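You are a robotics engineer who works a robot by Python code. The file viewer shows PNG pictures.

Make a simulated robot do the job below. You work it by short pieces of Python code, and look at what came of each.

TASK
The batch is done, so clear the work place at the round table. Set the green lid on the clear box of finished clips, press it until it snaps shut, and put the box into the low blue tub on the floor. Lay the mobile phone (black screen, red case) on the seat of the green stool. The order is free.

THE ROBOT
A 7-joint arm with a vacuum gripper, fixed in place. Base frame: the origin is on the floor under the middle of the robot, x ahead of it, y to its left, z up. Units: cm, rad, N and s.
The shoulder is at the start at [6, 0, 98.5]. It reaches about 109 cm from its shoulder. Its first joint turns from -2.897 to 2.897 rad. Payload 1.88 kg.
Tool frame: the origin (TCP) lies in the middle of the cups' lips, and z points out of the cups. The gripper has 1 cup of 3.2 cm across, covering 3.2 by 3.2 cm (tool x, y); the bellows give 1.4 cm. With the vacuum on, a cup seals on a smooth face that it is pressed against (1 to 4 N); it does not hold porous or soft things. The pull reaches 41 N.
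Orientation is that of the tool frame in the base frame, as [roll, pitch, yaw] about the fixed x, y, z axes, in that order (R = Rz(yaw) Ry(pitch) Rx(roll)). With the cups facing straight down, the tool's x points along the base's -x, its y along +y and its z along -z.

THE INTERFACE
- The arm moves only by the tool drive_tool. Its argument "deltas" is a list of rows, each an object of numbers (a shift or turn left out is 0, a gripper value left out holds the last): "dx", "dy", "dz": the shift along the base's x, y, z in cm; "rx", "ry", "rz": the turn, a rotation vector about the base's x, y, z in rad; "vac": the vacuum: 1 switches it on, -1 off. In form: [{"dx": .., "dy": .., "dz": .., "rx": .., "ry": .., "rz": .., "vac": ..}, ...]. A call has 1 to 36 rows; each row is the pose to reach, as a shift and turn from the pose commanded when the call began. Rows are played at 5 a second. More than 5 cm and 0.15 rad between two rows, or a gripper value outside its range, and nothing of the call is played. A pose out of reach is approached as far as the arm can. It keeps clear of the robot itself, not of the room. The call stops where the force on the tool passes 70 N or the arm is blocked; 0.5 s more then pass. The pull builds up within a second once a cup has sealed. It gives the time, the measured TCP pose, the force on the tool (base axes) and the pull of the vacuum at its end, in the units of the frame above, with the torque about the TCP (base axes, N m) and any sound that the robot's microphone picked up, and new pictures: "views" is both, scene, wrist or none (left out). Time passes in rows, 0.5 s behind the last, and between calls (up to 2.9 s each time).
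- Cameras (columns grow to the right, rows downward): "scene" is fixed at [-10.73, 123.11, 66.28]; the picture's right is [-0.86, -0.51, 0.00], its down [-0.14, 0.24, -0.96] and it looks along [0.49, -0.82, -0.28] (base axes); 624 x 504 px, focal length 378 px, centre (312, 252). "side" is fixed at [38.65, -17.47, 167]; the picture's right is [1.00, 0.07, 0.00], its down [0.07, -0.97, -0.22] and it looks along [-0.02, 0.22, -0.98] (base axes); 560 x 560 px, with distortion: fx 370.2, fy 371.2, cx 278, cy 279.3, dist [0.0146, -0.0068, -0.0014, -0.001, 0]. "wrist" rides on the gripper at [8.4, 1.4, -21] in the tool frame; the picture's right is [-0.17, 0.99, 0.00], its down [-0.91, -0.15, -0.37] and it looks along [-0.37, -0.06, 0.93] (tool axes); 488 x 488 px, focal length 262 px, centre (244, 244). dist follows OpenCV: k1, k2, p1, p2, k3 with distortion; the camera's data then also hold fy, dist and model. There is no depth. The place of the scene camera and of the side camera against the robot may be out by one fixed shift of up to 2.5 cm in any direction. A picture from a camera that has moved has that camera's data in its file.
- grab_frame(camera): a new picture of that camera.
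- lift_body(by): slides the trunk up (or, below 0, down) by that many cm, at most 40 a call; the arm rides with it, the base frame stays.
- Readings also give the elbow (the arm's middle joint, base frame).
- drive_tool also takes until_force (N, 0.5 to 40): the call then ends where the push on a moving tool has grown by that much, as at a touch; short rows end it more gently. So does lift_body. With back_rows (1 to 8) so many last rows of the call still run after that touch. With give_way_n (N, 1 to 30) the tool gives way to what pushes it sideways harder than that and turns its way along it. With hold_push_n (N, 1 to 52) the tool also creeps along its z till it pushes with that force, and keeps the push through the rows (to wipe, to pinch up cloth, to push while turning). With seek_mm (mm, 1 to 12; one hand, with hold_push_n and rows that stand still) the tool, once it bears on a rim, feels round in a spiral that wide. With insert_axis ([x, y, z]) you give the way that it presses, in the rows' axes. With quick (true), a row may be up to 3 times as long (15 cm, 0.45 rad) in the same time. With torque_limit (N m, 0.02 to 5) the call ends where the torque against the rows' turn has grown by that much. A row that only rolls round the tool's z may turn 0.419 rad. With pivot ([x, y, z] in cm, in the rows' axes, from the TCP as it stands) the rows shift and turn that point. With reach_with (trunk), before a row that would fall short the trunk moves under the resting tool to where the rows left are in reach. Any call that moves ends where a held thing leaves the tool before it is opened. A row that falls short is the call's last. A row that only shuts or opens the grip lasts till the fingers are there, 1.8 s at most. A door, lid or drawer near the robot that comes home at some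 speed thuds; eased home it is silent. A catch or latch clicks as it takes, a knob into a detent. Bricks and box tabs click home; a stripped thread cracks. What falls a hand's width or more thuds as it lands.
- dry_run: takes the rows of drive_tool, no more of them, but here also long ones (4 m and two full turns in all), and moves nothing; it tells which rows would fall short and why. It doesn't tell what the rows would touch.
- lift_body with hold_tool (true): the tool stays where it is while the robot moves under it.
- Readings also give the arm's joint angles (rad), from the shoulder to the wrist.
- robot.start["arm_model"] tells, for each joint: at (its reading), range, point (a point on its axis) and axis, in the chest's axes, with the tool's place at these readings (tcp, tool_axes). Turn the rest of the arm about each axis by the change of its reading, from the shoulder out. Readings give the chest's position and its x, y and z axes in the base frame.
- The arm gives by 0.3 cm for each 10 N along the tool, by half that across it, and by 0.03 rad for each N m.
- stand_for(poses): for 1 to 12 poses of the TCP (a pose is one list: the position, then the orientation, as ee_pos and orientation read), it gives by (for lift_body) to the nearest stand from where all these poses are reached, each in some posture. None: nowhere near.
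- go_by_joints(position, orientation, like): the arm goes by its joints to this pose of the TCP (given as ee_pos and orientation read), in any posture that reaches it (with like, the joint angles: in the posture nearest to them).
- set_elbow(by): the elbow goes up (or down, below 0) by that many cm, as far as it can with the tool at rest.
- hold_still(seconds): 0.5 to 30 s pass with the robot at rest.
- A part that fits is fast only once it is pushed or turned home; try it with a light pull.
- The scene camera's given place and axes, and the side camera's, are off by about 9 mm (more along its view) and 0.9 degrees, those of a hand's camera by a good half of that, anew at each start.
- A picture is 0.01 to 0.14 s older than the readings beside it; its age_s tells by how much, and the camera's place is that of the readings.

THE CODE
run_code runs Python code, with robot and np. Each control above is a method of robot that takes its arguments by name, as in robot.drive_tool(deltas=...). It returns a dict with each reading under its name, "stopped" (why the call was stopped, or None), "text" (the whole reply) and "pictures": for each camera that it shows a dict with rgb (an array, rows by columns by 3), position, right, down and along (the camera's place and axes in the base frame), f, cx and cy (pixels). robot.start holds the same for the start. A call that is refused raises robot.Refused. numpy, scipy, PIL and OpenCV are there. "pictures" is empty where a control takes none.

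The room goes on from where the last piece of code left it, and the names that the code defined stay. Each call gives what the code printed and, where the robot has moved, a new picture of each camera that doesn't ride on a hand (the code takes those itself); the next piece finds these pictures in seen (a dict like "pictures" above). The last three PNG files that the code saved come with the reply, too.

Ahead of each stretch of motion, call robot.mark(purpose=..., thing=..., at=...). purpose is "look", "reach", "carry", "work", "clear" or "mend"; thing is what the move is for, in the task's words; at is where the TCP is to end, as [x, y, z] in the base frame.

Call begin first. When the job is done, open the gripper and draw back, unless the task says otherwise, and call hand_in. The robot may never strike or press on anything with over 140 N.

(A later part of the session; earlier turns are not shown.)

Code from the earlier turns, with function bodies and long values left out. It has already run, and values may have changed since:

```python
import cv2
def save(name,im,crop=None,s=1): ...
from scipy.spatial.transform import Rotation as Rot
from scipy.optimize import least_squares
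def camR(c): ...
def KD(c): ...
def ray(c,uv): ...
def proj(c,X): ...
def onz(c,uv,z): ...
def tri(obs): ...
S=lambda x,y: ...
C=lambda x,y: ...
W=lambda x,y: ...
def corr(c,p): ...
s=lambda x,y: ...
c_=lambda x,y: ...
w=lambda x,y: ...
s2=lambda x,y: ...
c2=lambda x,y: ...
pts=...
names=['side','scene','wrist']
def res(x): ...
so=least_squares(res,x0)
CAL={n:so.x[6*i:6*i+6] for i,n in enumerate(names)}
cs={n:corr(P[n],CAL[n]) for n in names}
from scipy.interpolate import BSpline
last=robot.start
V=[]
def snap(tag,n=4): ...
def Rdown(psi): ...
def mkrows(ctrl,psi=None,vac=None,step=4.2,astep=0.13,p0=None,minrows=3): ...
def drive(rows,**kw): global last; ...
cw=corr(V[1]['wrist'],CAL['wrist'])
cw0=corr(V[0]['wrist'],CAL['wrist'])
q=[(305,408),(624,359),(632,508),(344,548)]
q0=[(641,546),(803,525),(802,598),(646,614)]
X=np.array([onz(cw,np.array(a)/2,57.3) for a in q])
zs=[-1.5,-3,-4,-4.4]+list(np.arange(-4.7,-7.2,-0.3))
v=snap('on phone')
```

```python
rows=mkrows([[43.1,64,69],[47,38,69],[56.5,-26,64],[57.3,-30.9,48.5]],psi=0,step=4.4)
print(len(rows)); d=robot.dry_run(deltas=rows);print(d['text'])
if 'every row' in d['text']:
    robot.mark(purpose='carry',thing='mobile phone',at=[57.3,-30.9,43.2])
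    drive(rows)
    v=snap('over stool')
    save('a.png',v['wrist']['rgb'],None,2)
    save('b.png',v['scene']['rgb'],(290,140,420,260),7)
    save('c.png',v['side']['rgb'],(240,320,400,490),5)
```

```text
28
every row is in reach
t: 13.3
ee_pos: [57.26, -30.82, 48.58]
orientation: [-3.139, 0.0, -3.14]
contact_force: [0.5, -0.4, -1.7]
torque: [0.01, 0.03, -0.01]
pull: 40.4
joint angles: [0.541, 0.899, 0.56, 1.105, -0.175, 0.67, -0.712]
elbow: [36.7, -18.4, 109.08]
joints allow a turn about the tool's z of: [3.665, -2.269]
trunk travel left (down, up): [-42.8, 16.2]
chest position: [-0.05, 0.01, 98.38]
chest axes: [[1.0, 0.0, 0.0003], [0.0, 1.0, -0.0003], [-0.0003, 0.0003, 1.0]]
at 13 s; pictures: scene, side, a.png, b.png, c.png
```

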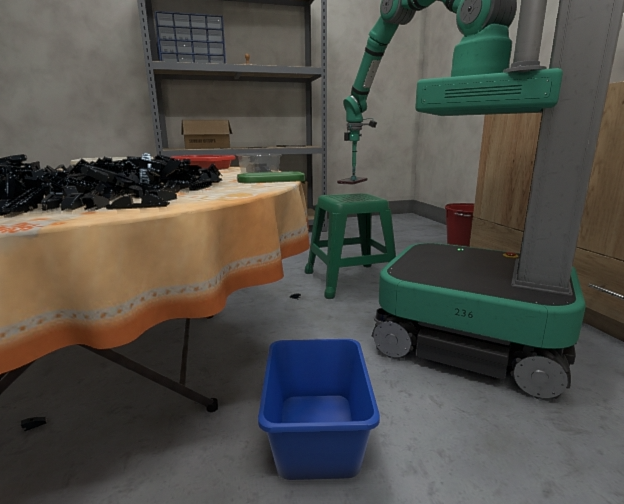

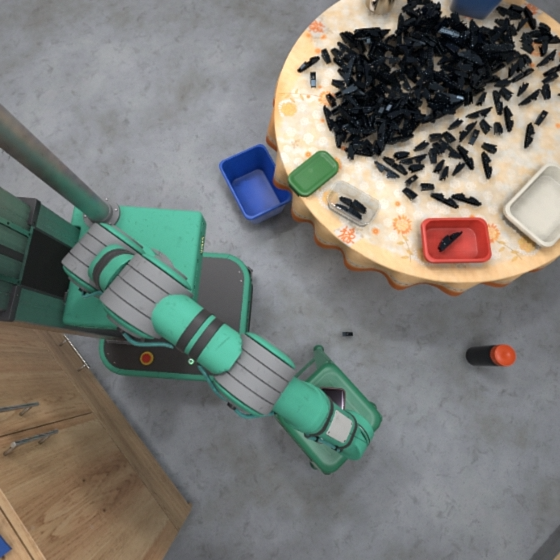

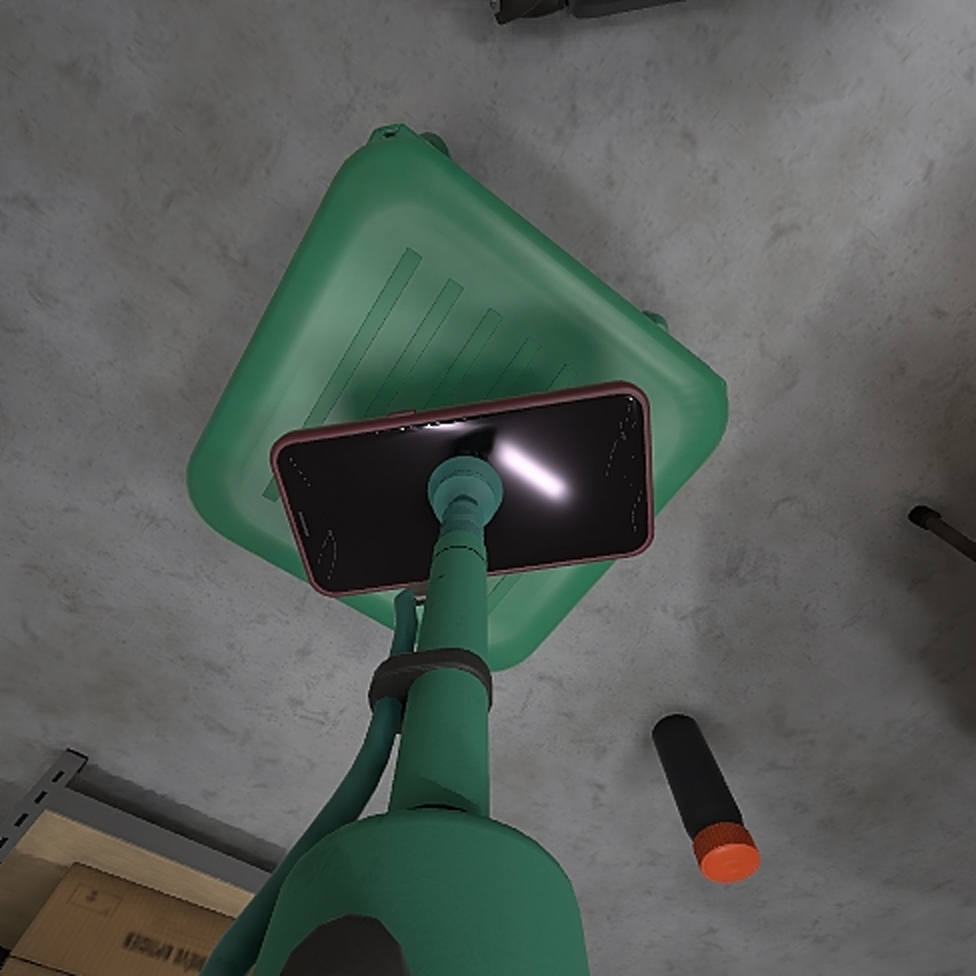

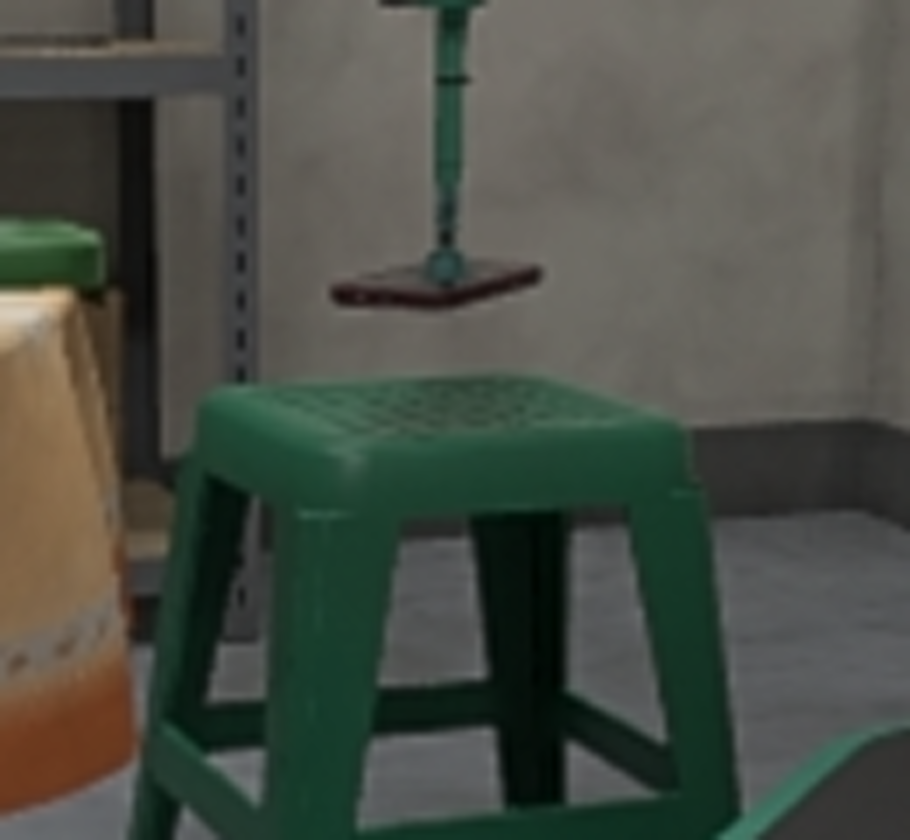

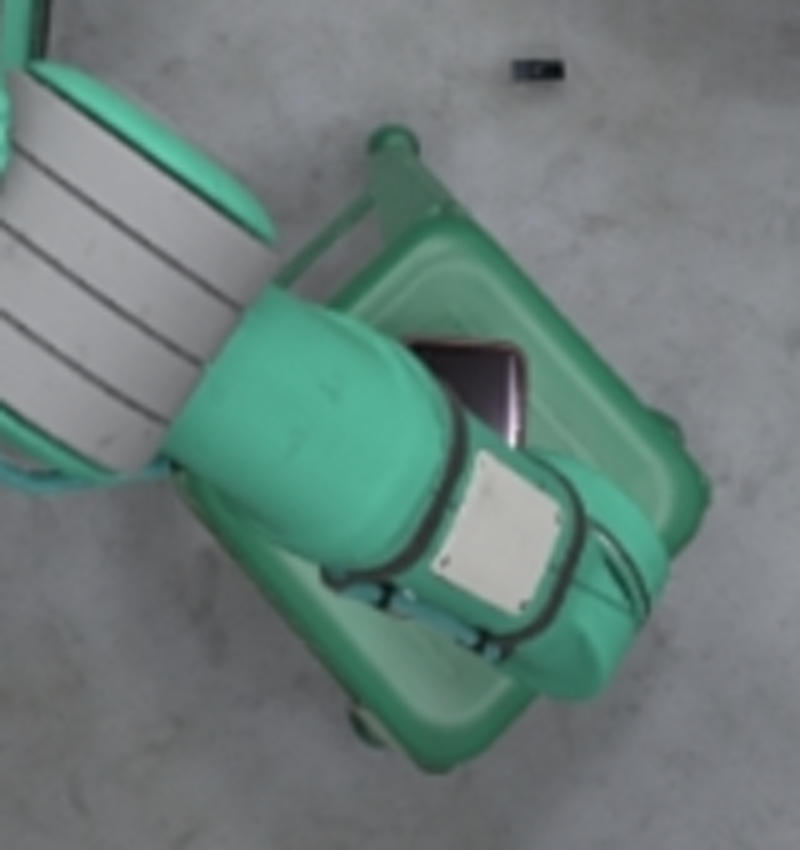

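```python
cw=corr(V[-1]['wrist'],CAL['wrist'])
X=np.array([onz(cw,np.array(a)/2,39.5) for a in [(385,142),(722,405),(505,668),(188,485)]]);print(X,X.mean(0))
ctr=X.mean(0); dxy=np.clip(ctr[:2]-np.array(last['ee_pos'])[:2],-2,2)
zs=[-1.5,-3,-4.3,-4.8]+list(np.arange(-5.2,-9,-0.3))
rows=[dict(dz=float(z),dx=float(dxy[0]*min(1,(i+1)/3)),dy=float(dxy[1]*min(1,(i+1)/3))) for i,z in enumerate(zs)]
d=robot.dry_run(deltas=rows);print(d['text'])
if 'every row' in d['text']:
    robot.mark(purpose='carry',thing='mobile phone',at=[float(ctr[0]),float(ctr[1]),42.0])
    drive(rows,until_force=3.5)
    v=snap('on stool')
    save('a.png',v['wrist']['rgb'],None,2)
    save('b.png',v['scene']['rgb'],(290,140,420,260),7)
```

```text
[[ 41.686 -32.363  39.5  ]
 [ 57.837 -15.638  39.5  ]
 [ 75.168 -31.255  39.5  ]
 [ 57.654 -48.814  39.5  ]] [ 58.086 -32.017  39.5  ]
every row is in reach
t: 17.7
ee_pos: [58.2, -32.12, 41.38]
orientation: [-3.141, 0.0, -3.14]
contact_force: [-0.5, -0.9, -1.8]
torque: [0.0, 0.01, -0.02]
pull: 40.6
joint angles: [0.552, 1.114, 0.517, 0.941, -0.171, 0.661, -0.721]
elbow: [37.84, -19.64, 101.99]
joints allow a turn about the tool's z of: [3.665, -2.269]
trunk travel left (down, up): [-42.8, 16.2]
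chest position: [-0.06, 0.0, 98.37]
chest axes: [[1.0, 0.0, 0.0003], [0.0, 1.0, -0.0002], [-0.0003, 0.0002, 1.0]]
stopped in row 13: the force on the tool changed by as much as was asked; the commanded pose now lies on the row's line, as far along as the tool got
at 18 s; pictures: scene, side, a.png, b.png
```

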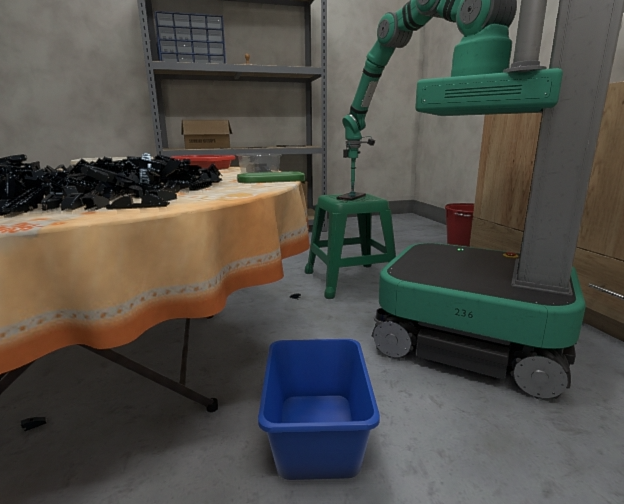

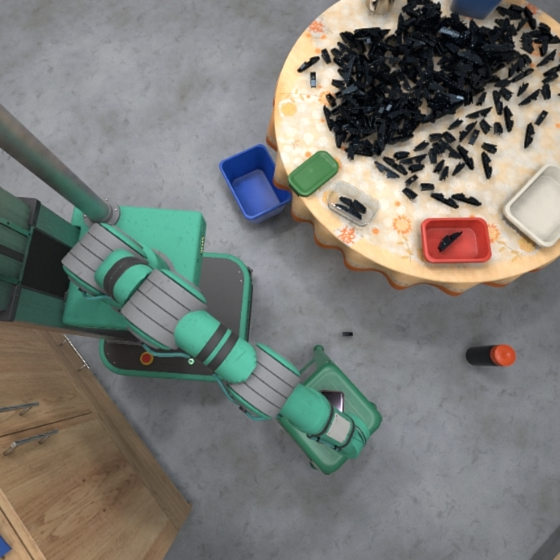

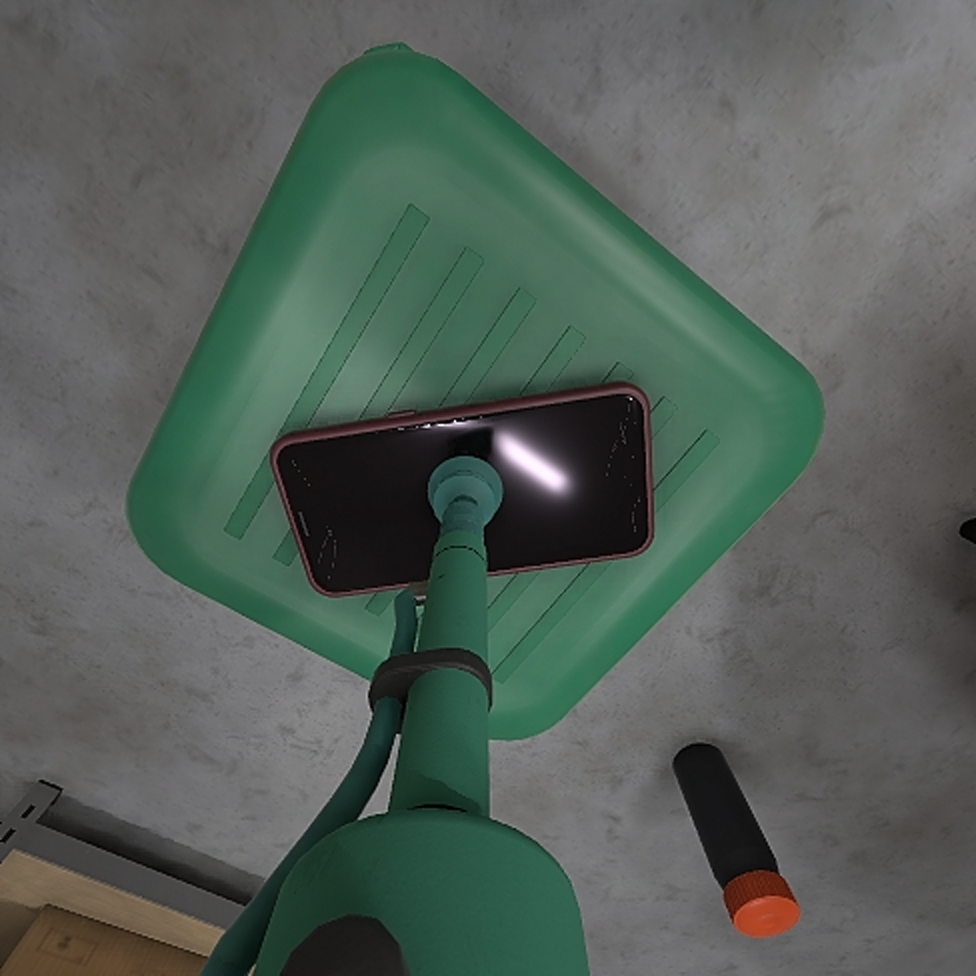

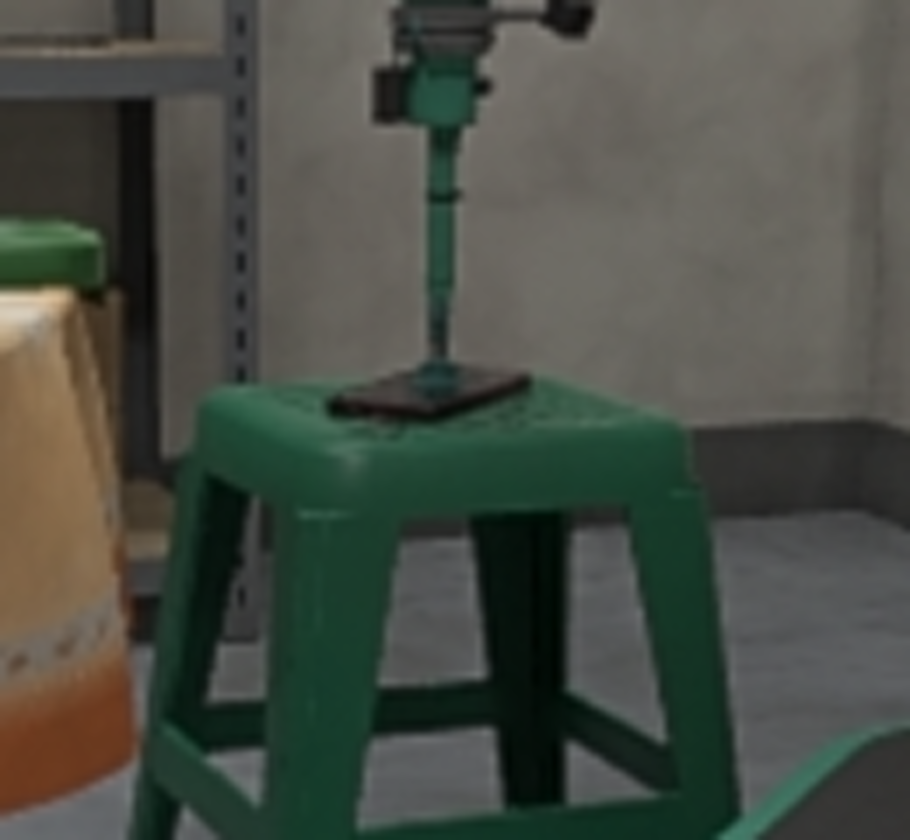

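```python
robot.mark(purpose='clear',thing='mobile phone',at=[58.2,-32.1,44.4])
drive([dict(dz=-0.15),dict(dz=-0.15),dict(dz=-0.15,vac=-1),dict(dz=-0.15),dict(dz=-0.15),dict(dz=0.6),dict(dz=3)])
if last['pull']<2:
    rows=mkrows([[57.5,-28,60],[52,10,70],[49,33,68]],psi=np.radians(95),step=4.4)
    print(len(rows)); d=robot.dry_run(deltas=rows);print(d['text'])
    if 'every row' in d['text']:
        robot.mark(purpose='reach',thing='green lid',at=[46.6,44.9,57.8])
        drive(rows)
        v=snap('passing box')
        save('a.png',v['wrist']['rgb'],None,2)
        save('c.png',v['side']['rgb'],(240,320,400,490),5)
```

```text
t: 20.7
ee_pos: [58.14, -32.17, 44.36]
orientation: [3.134, -0.004, -3.141]
contact_force: [-0.1, 0.3, 1.1]
torque: [0.04, 0.01, -0.02]
pull: 0.0
joint angles: [0.553, 1.038, 0.524, 0.993, -0.169, 0.688, -0.738]
elbow: [37.47, -19.55, 105.04]
joints allow a turn about the tool's z of: [3.665, -2.269]
trunk travel left (down, up): [-42.8, 16.2]
chest position: [0.13, 0.04, 98.54]
chest axes: [[1.0, 0.0, -0.0008], [0.0, 1.0, 0.0004], [0.0008, -0.0004, 1.0]]
20
every row is in reach
t: 25.8
ee_pos: [48.98, 32.98, 68.27]
orientation: [3.139, 0.004, -1.492]
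contact_force: [1.3, -0.3, -0.3]
torque: [-0.03, 0.01, -0.01]
pull: 0.1
joint angles: [-0.649, 0.4, 0.543, 1.484, -0.211, 0.831, -1.222]
elbow: [27.01, 15.77, 125.05]
joints allow a turn about the tool's z of: [4.189, -1.745]
trunk travel left (down, up): [-42.8, 16.2]
chest position: [0.16, 0.06, 98.45]
chest axes: [[1.0, 0.0, -0.0005], [0.0, 1.0, -0.001], [0.0005, 0.001, 1.0]]
at 26 s; pictures: scene, side, a.png, c.png
```

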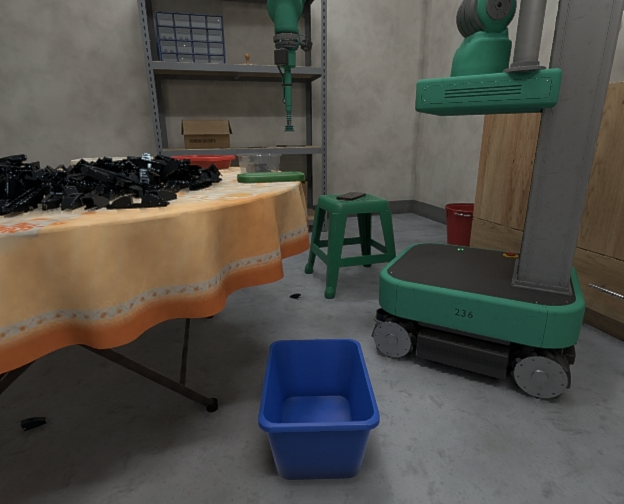

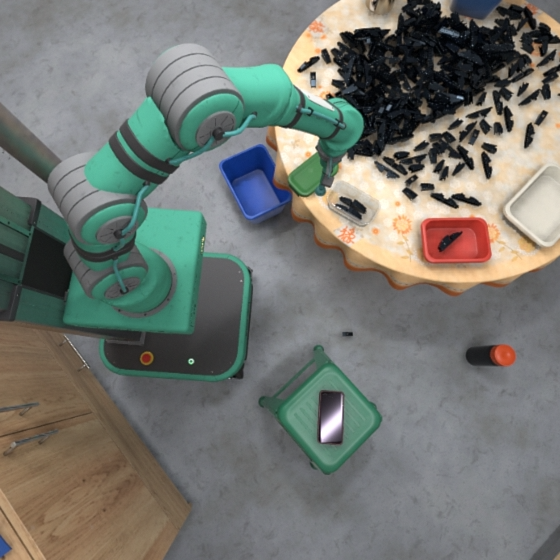

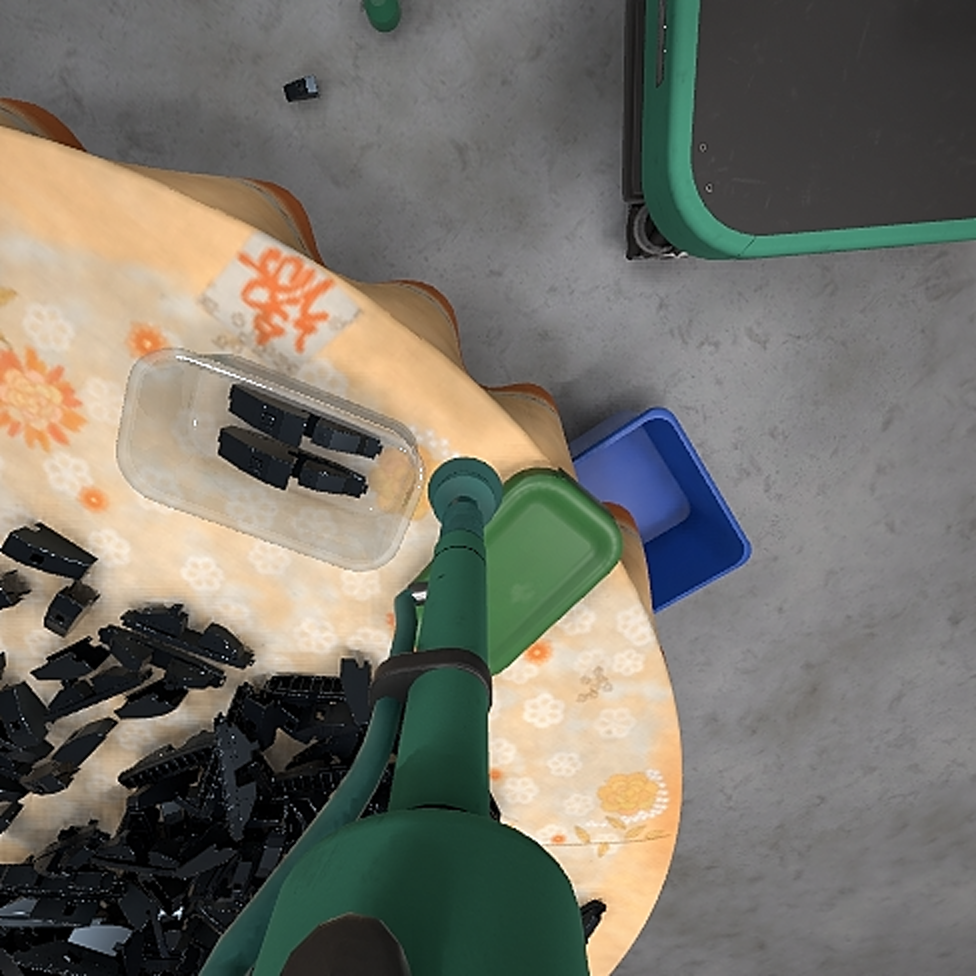

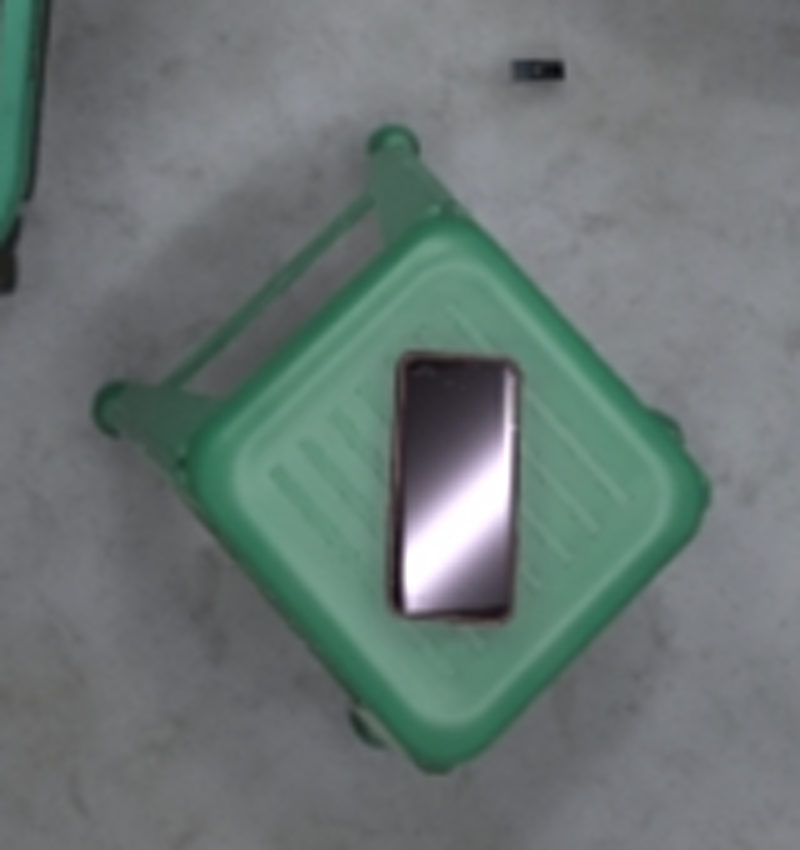

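```python
r=robot.grab_frame(camera='wrist'); print(r.keys(), r['text'])
R0=Rot.from_euler('xyz',V[0]['rpy']).as_matrix()
Tc=R0.T@(V[0]['wrist']['position']-V[0]['pos']); Rc=camR(V[0]['wrist'])@R0
print(Tc,Rc)
def toolpose(c):
    R=camR(c).T@Rc; U,_,Vt=np.linalg.svd(R);R=U@Vt
    return c['position']-R@Tc,R
for v in V:
    p,R=toolpose(v['wrist']); print(v['tag'],v['pos'],p,v['rpy'],Rot.from_matrix(R).as_euler('xyz'))
gm=np.full((488,488),255,np.uint8)
cv2.fillPoly(gm,[(np.array([(422,470),(450,450),(485,450),(508,475),(508,515),(492,540),(498,810),(550,840),(585,890),(595,976),(190,976),(230,900),(320,800),(372,715),(364,685),(388,650),(390,585),(424,575),(432,530),(422,510)])/2).astype(np.int32)],0)
def rect(c,z,box,res=0.1,mask=None):
    xs=np.arange(box[0],box[1],res); ys=np.arange(box[3],box[2],-res)
    X,Y=np.meshgrid(xs,ys); G=np.c_[X.ravel(),Y.ravel(),np.full(X.size,z)]
    uv=(proj(c,G)-0.5).reshape(*X.shape,2).astype(np.float32)
    im=cv2.remap(c['rgb'],uv[...,0],uv[...,1],cv2.INTER_CUBIC)
    m=cv2.remap(mask if mask is not None else np.full(c['rgb'].shape[:2],255,np.uint8),uv[...,0],uv[...,1],cv2.INTER_NEAREST)
    return im,m
BX=(28,80,12,82)
ims=[rect(corr(V[i]['wrist'],CAL['wrist']),56.3,BX,mask=gm)[0] for i in (1,5)]+[rect(corr(V[3]['side'],CAL['side']),56.3,BX)[0]]
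save('a.png',np.hstack(ims))
save('b.png',V[5]['wrist']['rgb'],(45,160,225,300),6)
```

```text
dict_keys(['stopped', 'text', 'taken', 'pictures']) taken
[  8.368   1.391 -20.981] [[-0.167  0.986 -0.   ]
 [-0.914 -0.155 -0.374]
 [-0.369 -0.062  0.928]]
start [19.92 41.62 83.25] [19.92 41.62 83.25] [-3.141  0.    -3.14 ] [-3.141  0.    -3.14 ]
over phone [43.26 63.83 62.49] [42.95  63.833 62.452] [-3.141  0.    -3.14 ] [-3.141 -0.001 -3.139]
on phone [43.07 63.98 57.67] [42.904 64.029 57.89 ] [-3.139  0.    -3.14 ] [-3.14 -0.   -3.14]
over stool [ 57.26 -30.82  48.58] [ 57.265 -30.715  48.664] [-3.139  0.    -3.14 ] [-3.141  0.002 -3.141]
on stool [ 58.2  -32.12  41.38] [ 58.259 -32.011  41.348] [-3.141  0.    -3.14 ] [-3.14   0.002 -3.14 ]
passing box [48.98 32.98 68.27] [49.082 32.871 68.251] [ 3.139  0.004 -1.492] [ 3.139  0.003 -1.49 ]
at 26 s; pictures: a.png, b.png
```

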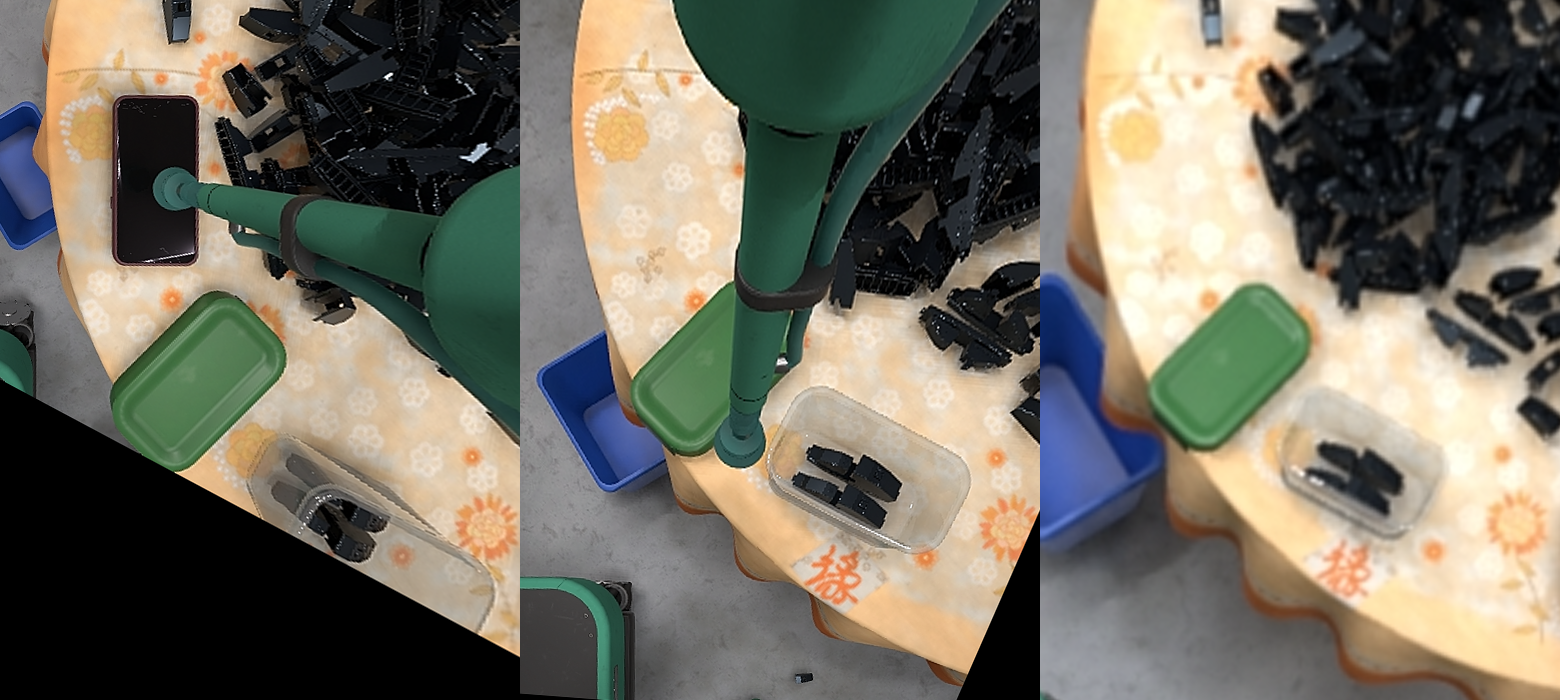

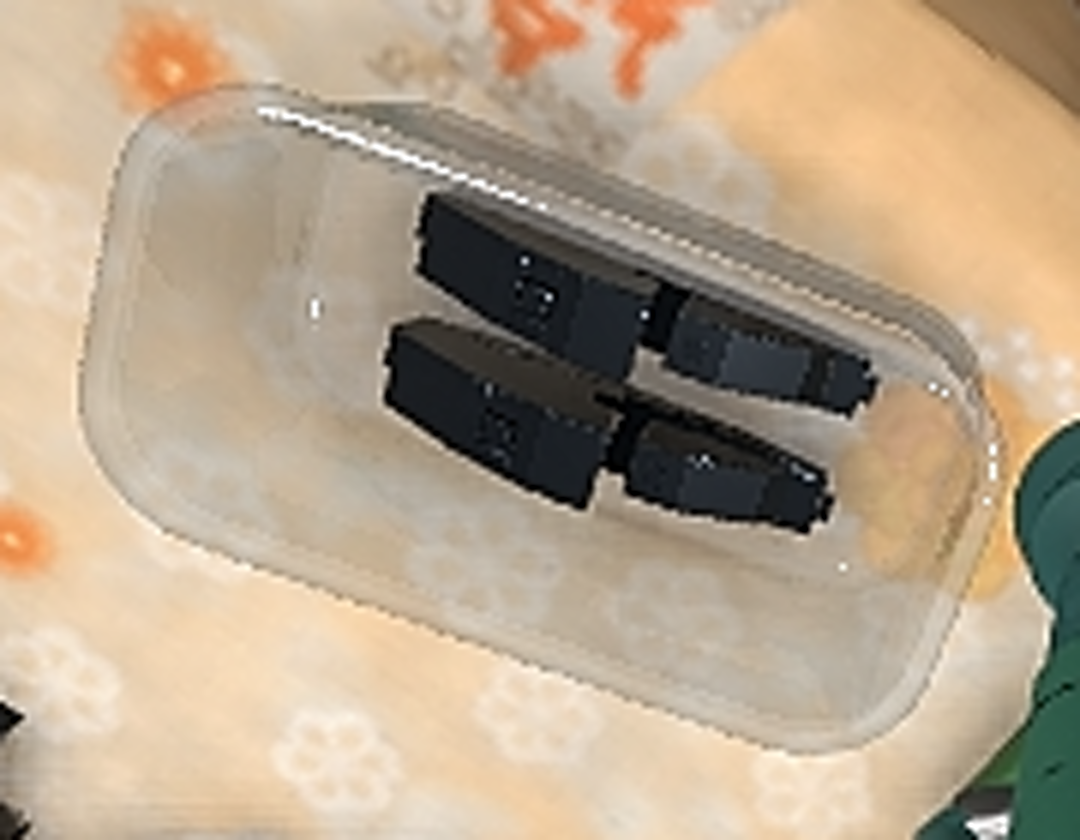

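```python
for i in range(3): print(toolpose(robot.grab_frame(camera='wrist')['pictures']['wrist'])[0])
ZT=56.3
DV={}
def wcam(i): return corr(V[i]['wrist'],CAL['wrist']+DV.get(i,np.zeros(6)))
def cam(key): return wcam(key) if not isinstance(key,str) else corr(V[3][key],CAL[key])
def clothmask(im,m):
    f=im.astype(int); ok=(f[...,0]>170)&(f[...,0]>=f[...,1])&(m>0)
    return cv2.erode(ok.astype(np.uint8),np.ones((7,7)))
def rrect(cx,cy,th,a,b,r,n=12,nl=10):
    p=[]
    cs_=[(a-r,b-r),(-a+r,b-r),(-a+r,-b+r),(a-r,-b+r)]
    for k in range(4):
        t=np.linspace(k*np.pi/2,(k+1)*np.pi/2,n); arc=np.array(cs_[k])+r*np.c_[np.cos(t),np.sin(t)]
        nx=np.array(cs_[(k+1)%4])+r*np.array([np.cos(t[-1]),np.sin(t[-1])])
        p+=list(arc)+list(np.linspace(arc[-1],nx,nl+2)[1:-1])
    p=np.array(p); R=np.array([[np.cos(th),-np.sin(th)],[np.sin(th),np.cos(th)]])
    return p@R.T+[cx,cy]
def z3(p,z): return np.c_[p,np.full(len(p),z)]
def boxmask(c,m):
    m=m.copy(); o=rrect(59.3,33,np.radians(-28),7.8,5,2)
    X=np.vstack([z3(o,56.3),z3(o,62.5)])
    if ((X-c['position'])@c['along']).min()>3:
        cv2.fillConvexPoly(m,cv2.convexHull(proj(c,X).astype(np.int32)),0)
    return m
def feat(im,sg):
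    g=im[...,2].astype(np.float32)+im[...,1]; return cv2.GaussianBlur(g,(0,0),sg)-cv2.GaussianBlur(g,(0,0),10)
def matches(keys,z,BX,res,maskf,h=16,sr=9,thr=0.8,sg=1.5):
    Rr={}
    for k in keys:
        c=cam(k); m0=gm if not isinstance(k,str) else np.full(c['rgb'].shape[:2],255,np.uint8)
        im,m=rect(c,z,BX,res,boxmask(c,m0)); mk=maskf(im,m)
        g=im[...,2].astype(np.float32)+im[...,1]; mf=mk.astype(np.float32)
        f=cv2.GaussianBlur(g,(0,0),sg)-cv2.GaussianBlur(g*mf,(0,0),10)/(cv2.GaussianBlur(mf,(0,0),10)+1e-4)
        Rr[k]=(f*mf,mk)
    out=[]
    for ia,a in enumerate(keys):
        for b in keys[ia+1:]:
            fa,ma=Rr[a];fb,mb=Rr[b]
            ok=cv2.erode(ma&mb,np.ones((2*h+1,2*h+1)),borderValue=0); e=h+sr+1; ok[:e]=0;ok[-e:]=0;ok[:,:e]=0;ok[:,-e:]=0
            if ok.sum()==0: continue
            p=cv2.goodFeaturesToTrack(fa,40,0.05,18,mask=ok,blockSize=21)
            if p is None: continue
            n=0
            for x,y in p.reshape(-1,2).astype(int):
                sc=cv2.matchTemplate(fb[y-h-sr:y+h+sr+1,x-h-sr:x+h+sr+1],fa[y-h:y+h+1,x-h:x+h+1],cv2.TM_CCOEFF_NORMED)
                j,i=np.unravel_index(sc.argmax(),sc.shape)
                if sc.max()<thr or not(0<i<2*sr and 0<j<2*sr): continue
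                dx=i-sr+0.5*(sc[j,i-1]-sc[j,i+1])/(sc[j,i-1]-2*sc[j,i]+sc[j,i+1]); dy=j-sr+0.5*(sc[j-1,i]-sc[j+1,i])/(sc[j-1,i]-2*sc[j,i]+sc[j+1,i])
                out.append((a,proj(cam(a),[BX[0]+x*res,BX[3]-y*res,z])[0],b,proj(cam(b),[BX[0]+(x+dx)*res,BX[3]-(y+dy)*res,z])[0])); n+=1
            print((a,b,n),end=' ')
    print()
    return out
def floormask(im,m):
    f=im.astype(int); ok=(f.max(2)-f.min(2)<16)&(f.mean(2)>75)&(f.mean(2)<185)&(m>0)
    return cv2.erode(ok.astype(np.uint8),np.ones((5,5)))
MT=matches([2,1,5,0,'side'],ZT,(28,85,12,100),0.1,clothmask)
MF=matches([4,3,2,1,5,0,'side'],0,(-30,110,-80,130),0.3,floormask,thr=0.7,sg=1.2)
save('a.png',V[5]['wrist']['rgb'],(205,220,260,275),16)
save('b.png',V[0]['wrist']['rgb'],(205,220,260,275),16)
```

```text
[49.082 32.871 68.251]
[49.082 32.871 68.251]
[49.082 32.871 68.251]
(2, 1, 17) (2, 5, 6) (2, 0, 12) (2, 'side', 6) (1, 5, 10) (1, 0, 14) (1, 'side', 12) (5, 0, 14) (5, 'side', 15) (0, 'side', 11) 
(4, 3, 19) (4, 2, 1) (4, 1, 2) (4, 5, 7) (4, 0, 7) (4, 'side', 18) (3, 2, 1) (3, 1, 3) (3, 5, 12) (3, 0, 15) (3, 'side', 37) (2, 1, 10) (2, 5, 2) (2, 0, 9) (2, 'side', 4) (1, 5, 5) (1, 0, 11) (1, 'side', 4) (5, 0, 39) (5, 'side', 39) (0, 'side', 40)
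at 26 s; pictures: a.png, b.png
```

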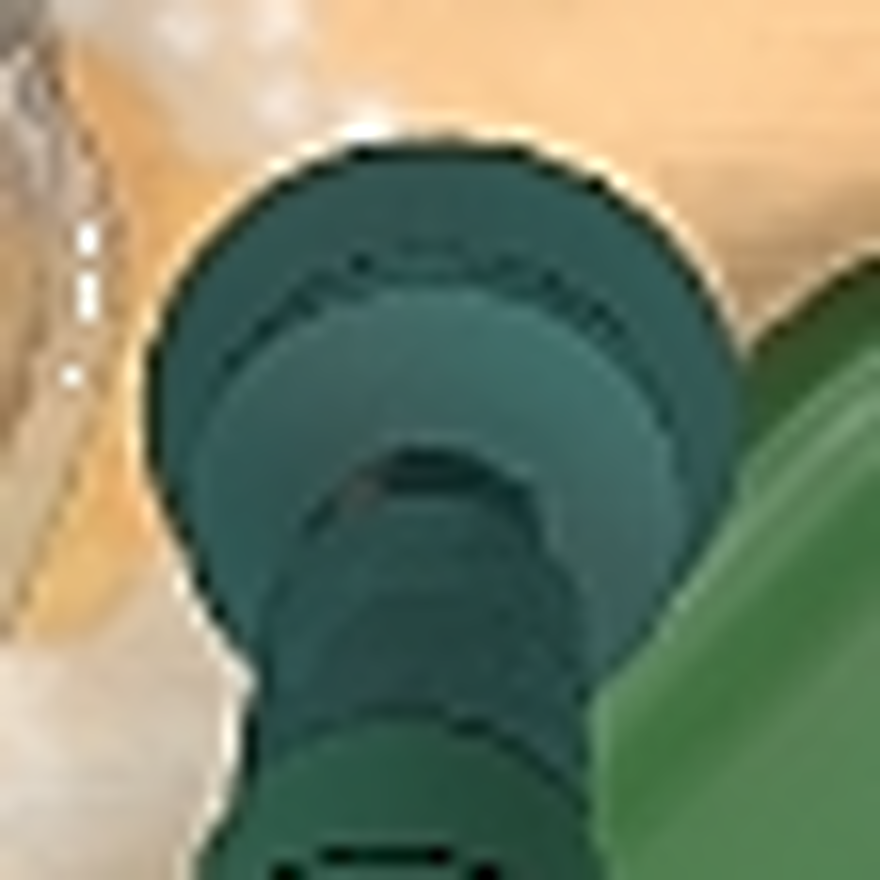

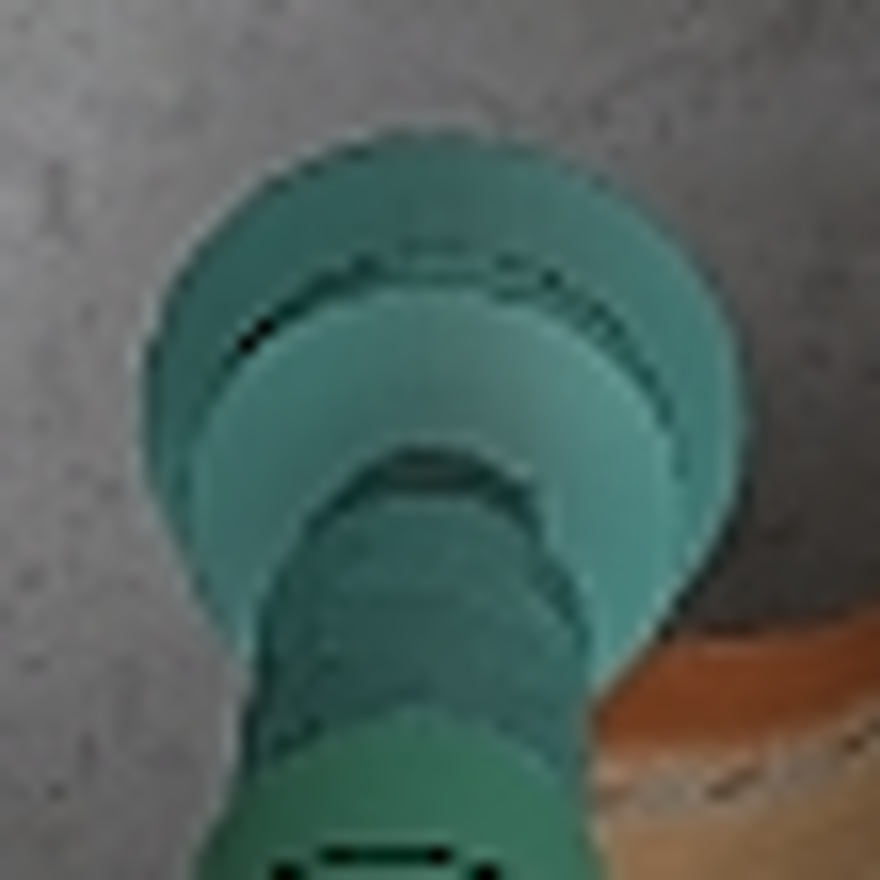

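```python
def nrm(c,uv):
    K,D=KD(c); p=cv2.undistortPoints(np.array(uv,float).reshape(-1,1,2),K,D).reshape(-1,2); return np.c_[p,np.ones(len(p))]
def rawcam(k): return V[k]['wrist'] if not isinstance(k,str) else V[3][k]
def onzN(c,n,z):
    d=n@camR(c); t=(z-c['position'][2])/d[:,2]; return c['position']+d*t[:,None],t
TCPO=[('side',0,(215.4,125.6)),('scene',0,(381.9,53.1)),('scene',1,(232.8,159)),('side',1,(304.7,109.8)),('scene',2,(235.1,183.5)),('scene',3,(353.5,180)),('scene',5,(289.4,130.3))]
def BA(MT,MF,views,sp=0.05,sr=0.001):
    G={}
    for t,M in (('t',MT),('f',MF)):
        for a,ua,b,ub in M: G.setdefault((t,a,b),[]).append(np.r_[ua,ub])
    G={k:(nrm(rawcam(k[1]),np.array(v)[:,:2]),nrm(rawcam(k[2]),np.array(v)[:,2:])) for k,v in G.items()}
    nv=len(views)
    def un(x):
        cal={n:x[6*i:6*i+6] for i,n in enumerate(names)}; dv={k:x[19+6*i:25+6*i] for i,k in enumerate(views)}
        return cal,dv,x[18]
    def res(x,verbose=False):
        cal,dv,zt=un(x)
        cs={k:corr(V[k]['wrist'],cal['wrist']+dv[k]) for k in views}
        for n in ('side','scene'): cs[n]=corr(V[3][n],cal[n])
        r=[]
        for (t,a,b),(na,nb) in G.items():
            z=zt if t=='t' else 0
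            Xa,ta=onzN(cs[a],na,z);Xb,tb=onzN(cs[b],nb,z)
            e=(Xa-Xb)[:,:2]/np.hypot(ta/cs[a]['f'],tb/cs[b]['f'])[:,None]
            if verbose: print((t,a,b,round(float(np.median(np.linalg.norm(e,axis=1))),2)),end=' ')
            e=e/0.25; e=e/(1+(e**2).sum(1,keepdims=True)/4)**0.35
            r.append(e.ravel())
        c=corr(V[0]['wrist'],cal['wrist']); p=V[0]['pos']
        r.append((proj(c,p)[0]-[232.75,246.35])/0.3); r.append([((p-c['position'])@c['along']-22.07)/0.4])
        if verbose: print('\ncup',r[-2:],)
        for n,i,uv in TCPO:
            r.append((proj(cs[n],toolpose(V[i]['wrist'])[0])[0]-uv)/0.6)
            if verbose: print(n,i,r[-1]*0.6)
        for j,(k,o) in enumerate(pts.items()):
            X=x[19+6*nv+3*j:22+6*nv+3*j]
            for n,uv in o: r.append((proj(cs[0 if n=='wrist' else n],X)[0]-uv)/2)
        r.append(x[:18]/np.array([1.5]*3+[.012]*3+[1.5]*3+[.012]*3+[.5]*3+[.008]*3))
        r.append(x[19:19+6*nv]/np.tile([sp]*3+[sr]*3,nv))
        return np.concatenate(r)
    x0=np.r_[np.concatenate([CAL[n] for n in names]),ZT,np.zeros(6*nv),so.x[18:]]
    o=least_squares(res,x0,x_scale='jac'); res(o.x,True)
    cal,dv,zt=un(o.x); print(o.cost,cal,zt); print(np.array(list(dv.values())))
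    print('sd',np.sqrt(np.diag(np.linalg.inv(o.jac.T@o.jac)))[:19])
    return cal,dv,zt
CAL,DV,ZT=BA(MT,MF,[0,1,2,3,4,5])
```

```text
('t', 2, 1, 0.09) ('t', 2, 5, 0.1) ('t', 2, 0, 0.1) ('t', 2, 'side', 0.2) ('t', 1, 5, 0.11) ('t', 1, 0, 0.07) ('t', 1, 'side', 0.16) ('t', 5, 0, 0.08) ('t', 5, 'side', 0.06) ('t', 0, 'side', 0.1) ('f', 4, 3, 0.09) ('f', 4, 2, 0.23) ('f', 4, 1, 0.19) ('f', 4, 5, 0.17) ('f', 4, 0, 0.08) ('f', 4, 'side', 0.15) ('f', 3, 2, 0.3) ('f', 3, 1, 0.18) ('f', 3, 5, 0.23) ('f', 3, 0, 0.11) ('f', 3, 'side', 0.11) ('f', 2, 1, 0.07) ('f', 2, 5, 0.29) ('f', 2, 0, 0.08) ('f', 2, 'side', 0.1) ('f', 1, 5, 0.18) ('f', 1, 0, 0.1) ('f', 1, 'side', 0.08) ('f', 5, 0, 0.07) ('f', 5, 'side', 0.08) ('f', 0, 'side', 0.06) 
cup [array([ 0.233, -0.941]), [np.float64(1.8841088663074235)]]
side 0 [ 0.172 -0.343]
scene 0 [0.267 0.045]
scene 1 [0.233 0.476]
side 1 [-0.516  0.15 ]
scene 2 [-0.964 -1.393]
scene 3 [ 0.256 -0.587]
scene 5 [0.109 1.09 ]
110.9877605240621 {'side': array([ 1.136, -0.783, -0.262, -0.005, -0.006,  0.   ]), 'scene': array([-1.056,  0.072, -1.453,  0.009, -0.014, -0.015]), 'wrist': array([ 0.706, -0.144, -0.204, -0.001, -0.013,  0.01 ])} 55.983681431136475
[[-0.024 -0.028 -0.07  -0.    -0.    -0.   ]
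 [ 0.009  0.088 -0.042  0.001  0.    -0.001]
 [-0.054 -0.034  0.133  0.     0.     0.   ]
 [-0.003 -0.014  0.044 -0.001  0.     0.   ]
 [ 0.032  0.032 -0.101 -0.    -0.001 -0.   ]
 [ 0.026  0.045  0.022  0.001  0.     0.   ]]
sd [0.098 0.08  0.114 0.001 0.001 0.001 0.275 0.282 0.299 0.003 0.003 0.003 0.026 0.025 0.06  0.001 0.001 0.001 0.047]
at 26 s; pictures: none, as the robot has not moved
```

```python
from scipy.spatial import ConvexHull
def sd_hull(P2,Q):
    h=ConvexHull(P2); return (Q@h.equations[:,:2].T+h.equations[:,2]).max(1)
def lidmodel(p,z0):
    cx,cy,th,a,b,r,h=p
    return np.vstack([z3(rrect(cx,cy,th,a,b,r,nl=0),z0),z3(rrect(cx,cy,th,a,b,r,nl=0),z0+h-0.25),z3(rrect(cx,cy,th,a-.08,b-.08,r-.08,nl=0),z0+h-.08),z3(rrect(cx,cy,th,a-.25,b-.25,r-.25,nl=0),z0+h)])
def lidedge(c,X,mask=None,S=4):
    im=cv2.resize(c['rgb'],None,fx=S,fy=S,interpolation=cv2.INTER_LINEAR).astype(float)
    g=(im[...,1]-im[...,0]>8)&(im[...,1]-im[...,2]>12)
    m=np.zeros(g.shape,np.uint8); cv2.fillConvexPoly(m,cv2.convexHull((proj(c,X)*S).astype(np.int32)),1); m=cv2.dilate(m,np.ones((61,61)))
    g=cv2.morphologyEx((g&(m>0)).astype(np.uint8),cv2.MORPH_OPEN,np.ones((5,5)))
    cn=max(cv2.findContours(g,cv2.RETR_EXTERNAL,cv2.CHAIN_APPROX_NONE)[0],key=cv2.contourArea).reshape(-1,2)
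    q=(cn+0.5)/S; H,W_=c['rgb'].shape[:2]
    ok=(q.min(1)>2)&(q[:,0]<W_-2)&(q[:,1]<H-2)
    if mask is not None: ok&=mask[q[:,1].astype(int),q[:,0].astype(int)]>0
    return q[ok][::4]
L0=np.array([46.7,44.8,np.radians(45),7.6,4.7,2,1.4])
keys=[0,1,2,5,'side']
LE={k:lidedge(cam(k),lidmodel(L0,ZT),None if isinstance(k,str) else gm) for k in keys}
f=least_squares(lambda p:np.concatenate([sd_hull(proj(cam(k),lidmodel(p,ZT)),LE[k]) for k in keys]),L0,loss='cauchy',f_scale=0.5)
LID=f.x;print(LID,np.degrees(LID[2]),np.median(abs(f.fun)))
def overlay(c,curves,crop,s,dots=None):
    im=cv2.resize(c['rgb'][crop[1]:crop[3],crop[0]:crop[2]],None,fx=s,fy=s,interpolation=cv2.INTER_CUBIC)
    for uv in curves: cv2.polylines(im,[((uv-crop[:2])*s*8).astype(np.int32)],True,(255,0,255),1,cv2.LINE_AA,3)
    if dots is not None:
        for d in dots: cv2.circle(im,tuple(map(int,(d-crop[:2])*s)),1,(0,255,255),-1)
    return im
def hull(uv): return uv[ConvexHull(uv).vertices]
save('a.png',overlay(cam(1),[hull(proj(cam(1),lidmodel(LID,ZT)))],(0,205,170,350),6,LE[1]))
# box rim, view 5
BE5=np.array([(300,94),(250,84),(200,91),(150,116),(118,165),(104,230),(92,305),(80,390),(88,450),(118,497),(165,528),(300,576),(450,630),(600,684),(750,740),(810,755),(870,741),(915,705),(950,635),(985,555),(1004,480)])/6+[45,160]
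B0=np.array([59.3,33,np.radians(-28),7.3,4.4,2])
for z in (61.5,62,62.5):
    X=np.array([onz(cam(5),u,z)[:2] for u in BE5])
    f=least_squares(lambda p:sd_hull(rrect(*p,nl=0),X),B0); print(z,f.x,np.degrees(f.x[2]),abs(f.fun).max())
save('b.png',V[1]['wrist']['rgb'],(0,320,90,470),7)
save('c.png',np.hstack([rect(cam(k),62,(49,70,24,42),0.03)[0] for k in (5,1)]))
```

```text
[47.414 44.73   0.785  8.357  4.761  2.894  1.77 ] 44.99146410768536 0.21514118644873292
61.5 [60.201 33.48  -0.486  8.236  4.541  2.53 ] -27.848105228820664 0.10940788252830203
62 [59.976 33.315 -0.486  8.088  4.46   2.484] -27.8481052225724 0.10744317923433755
62.5 [59.752 33.149 -0.486  7.94   4.378  2.439] -27.848105285393572 0.10547849896609307
at 26 s; pictures: a.png, b.png, c.png
```

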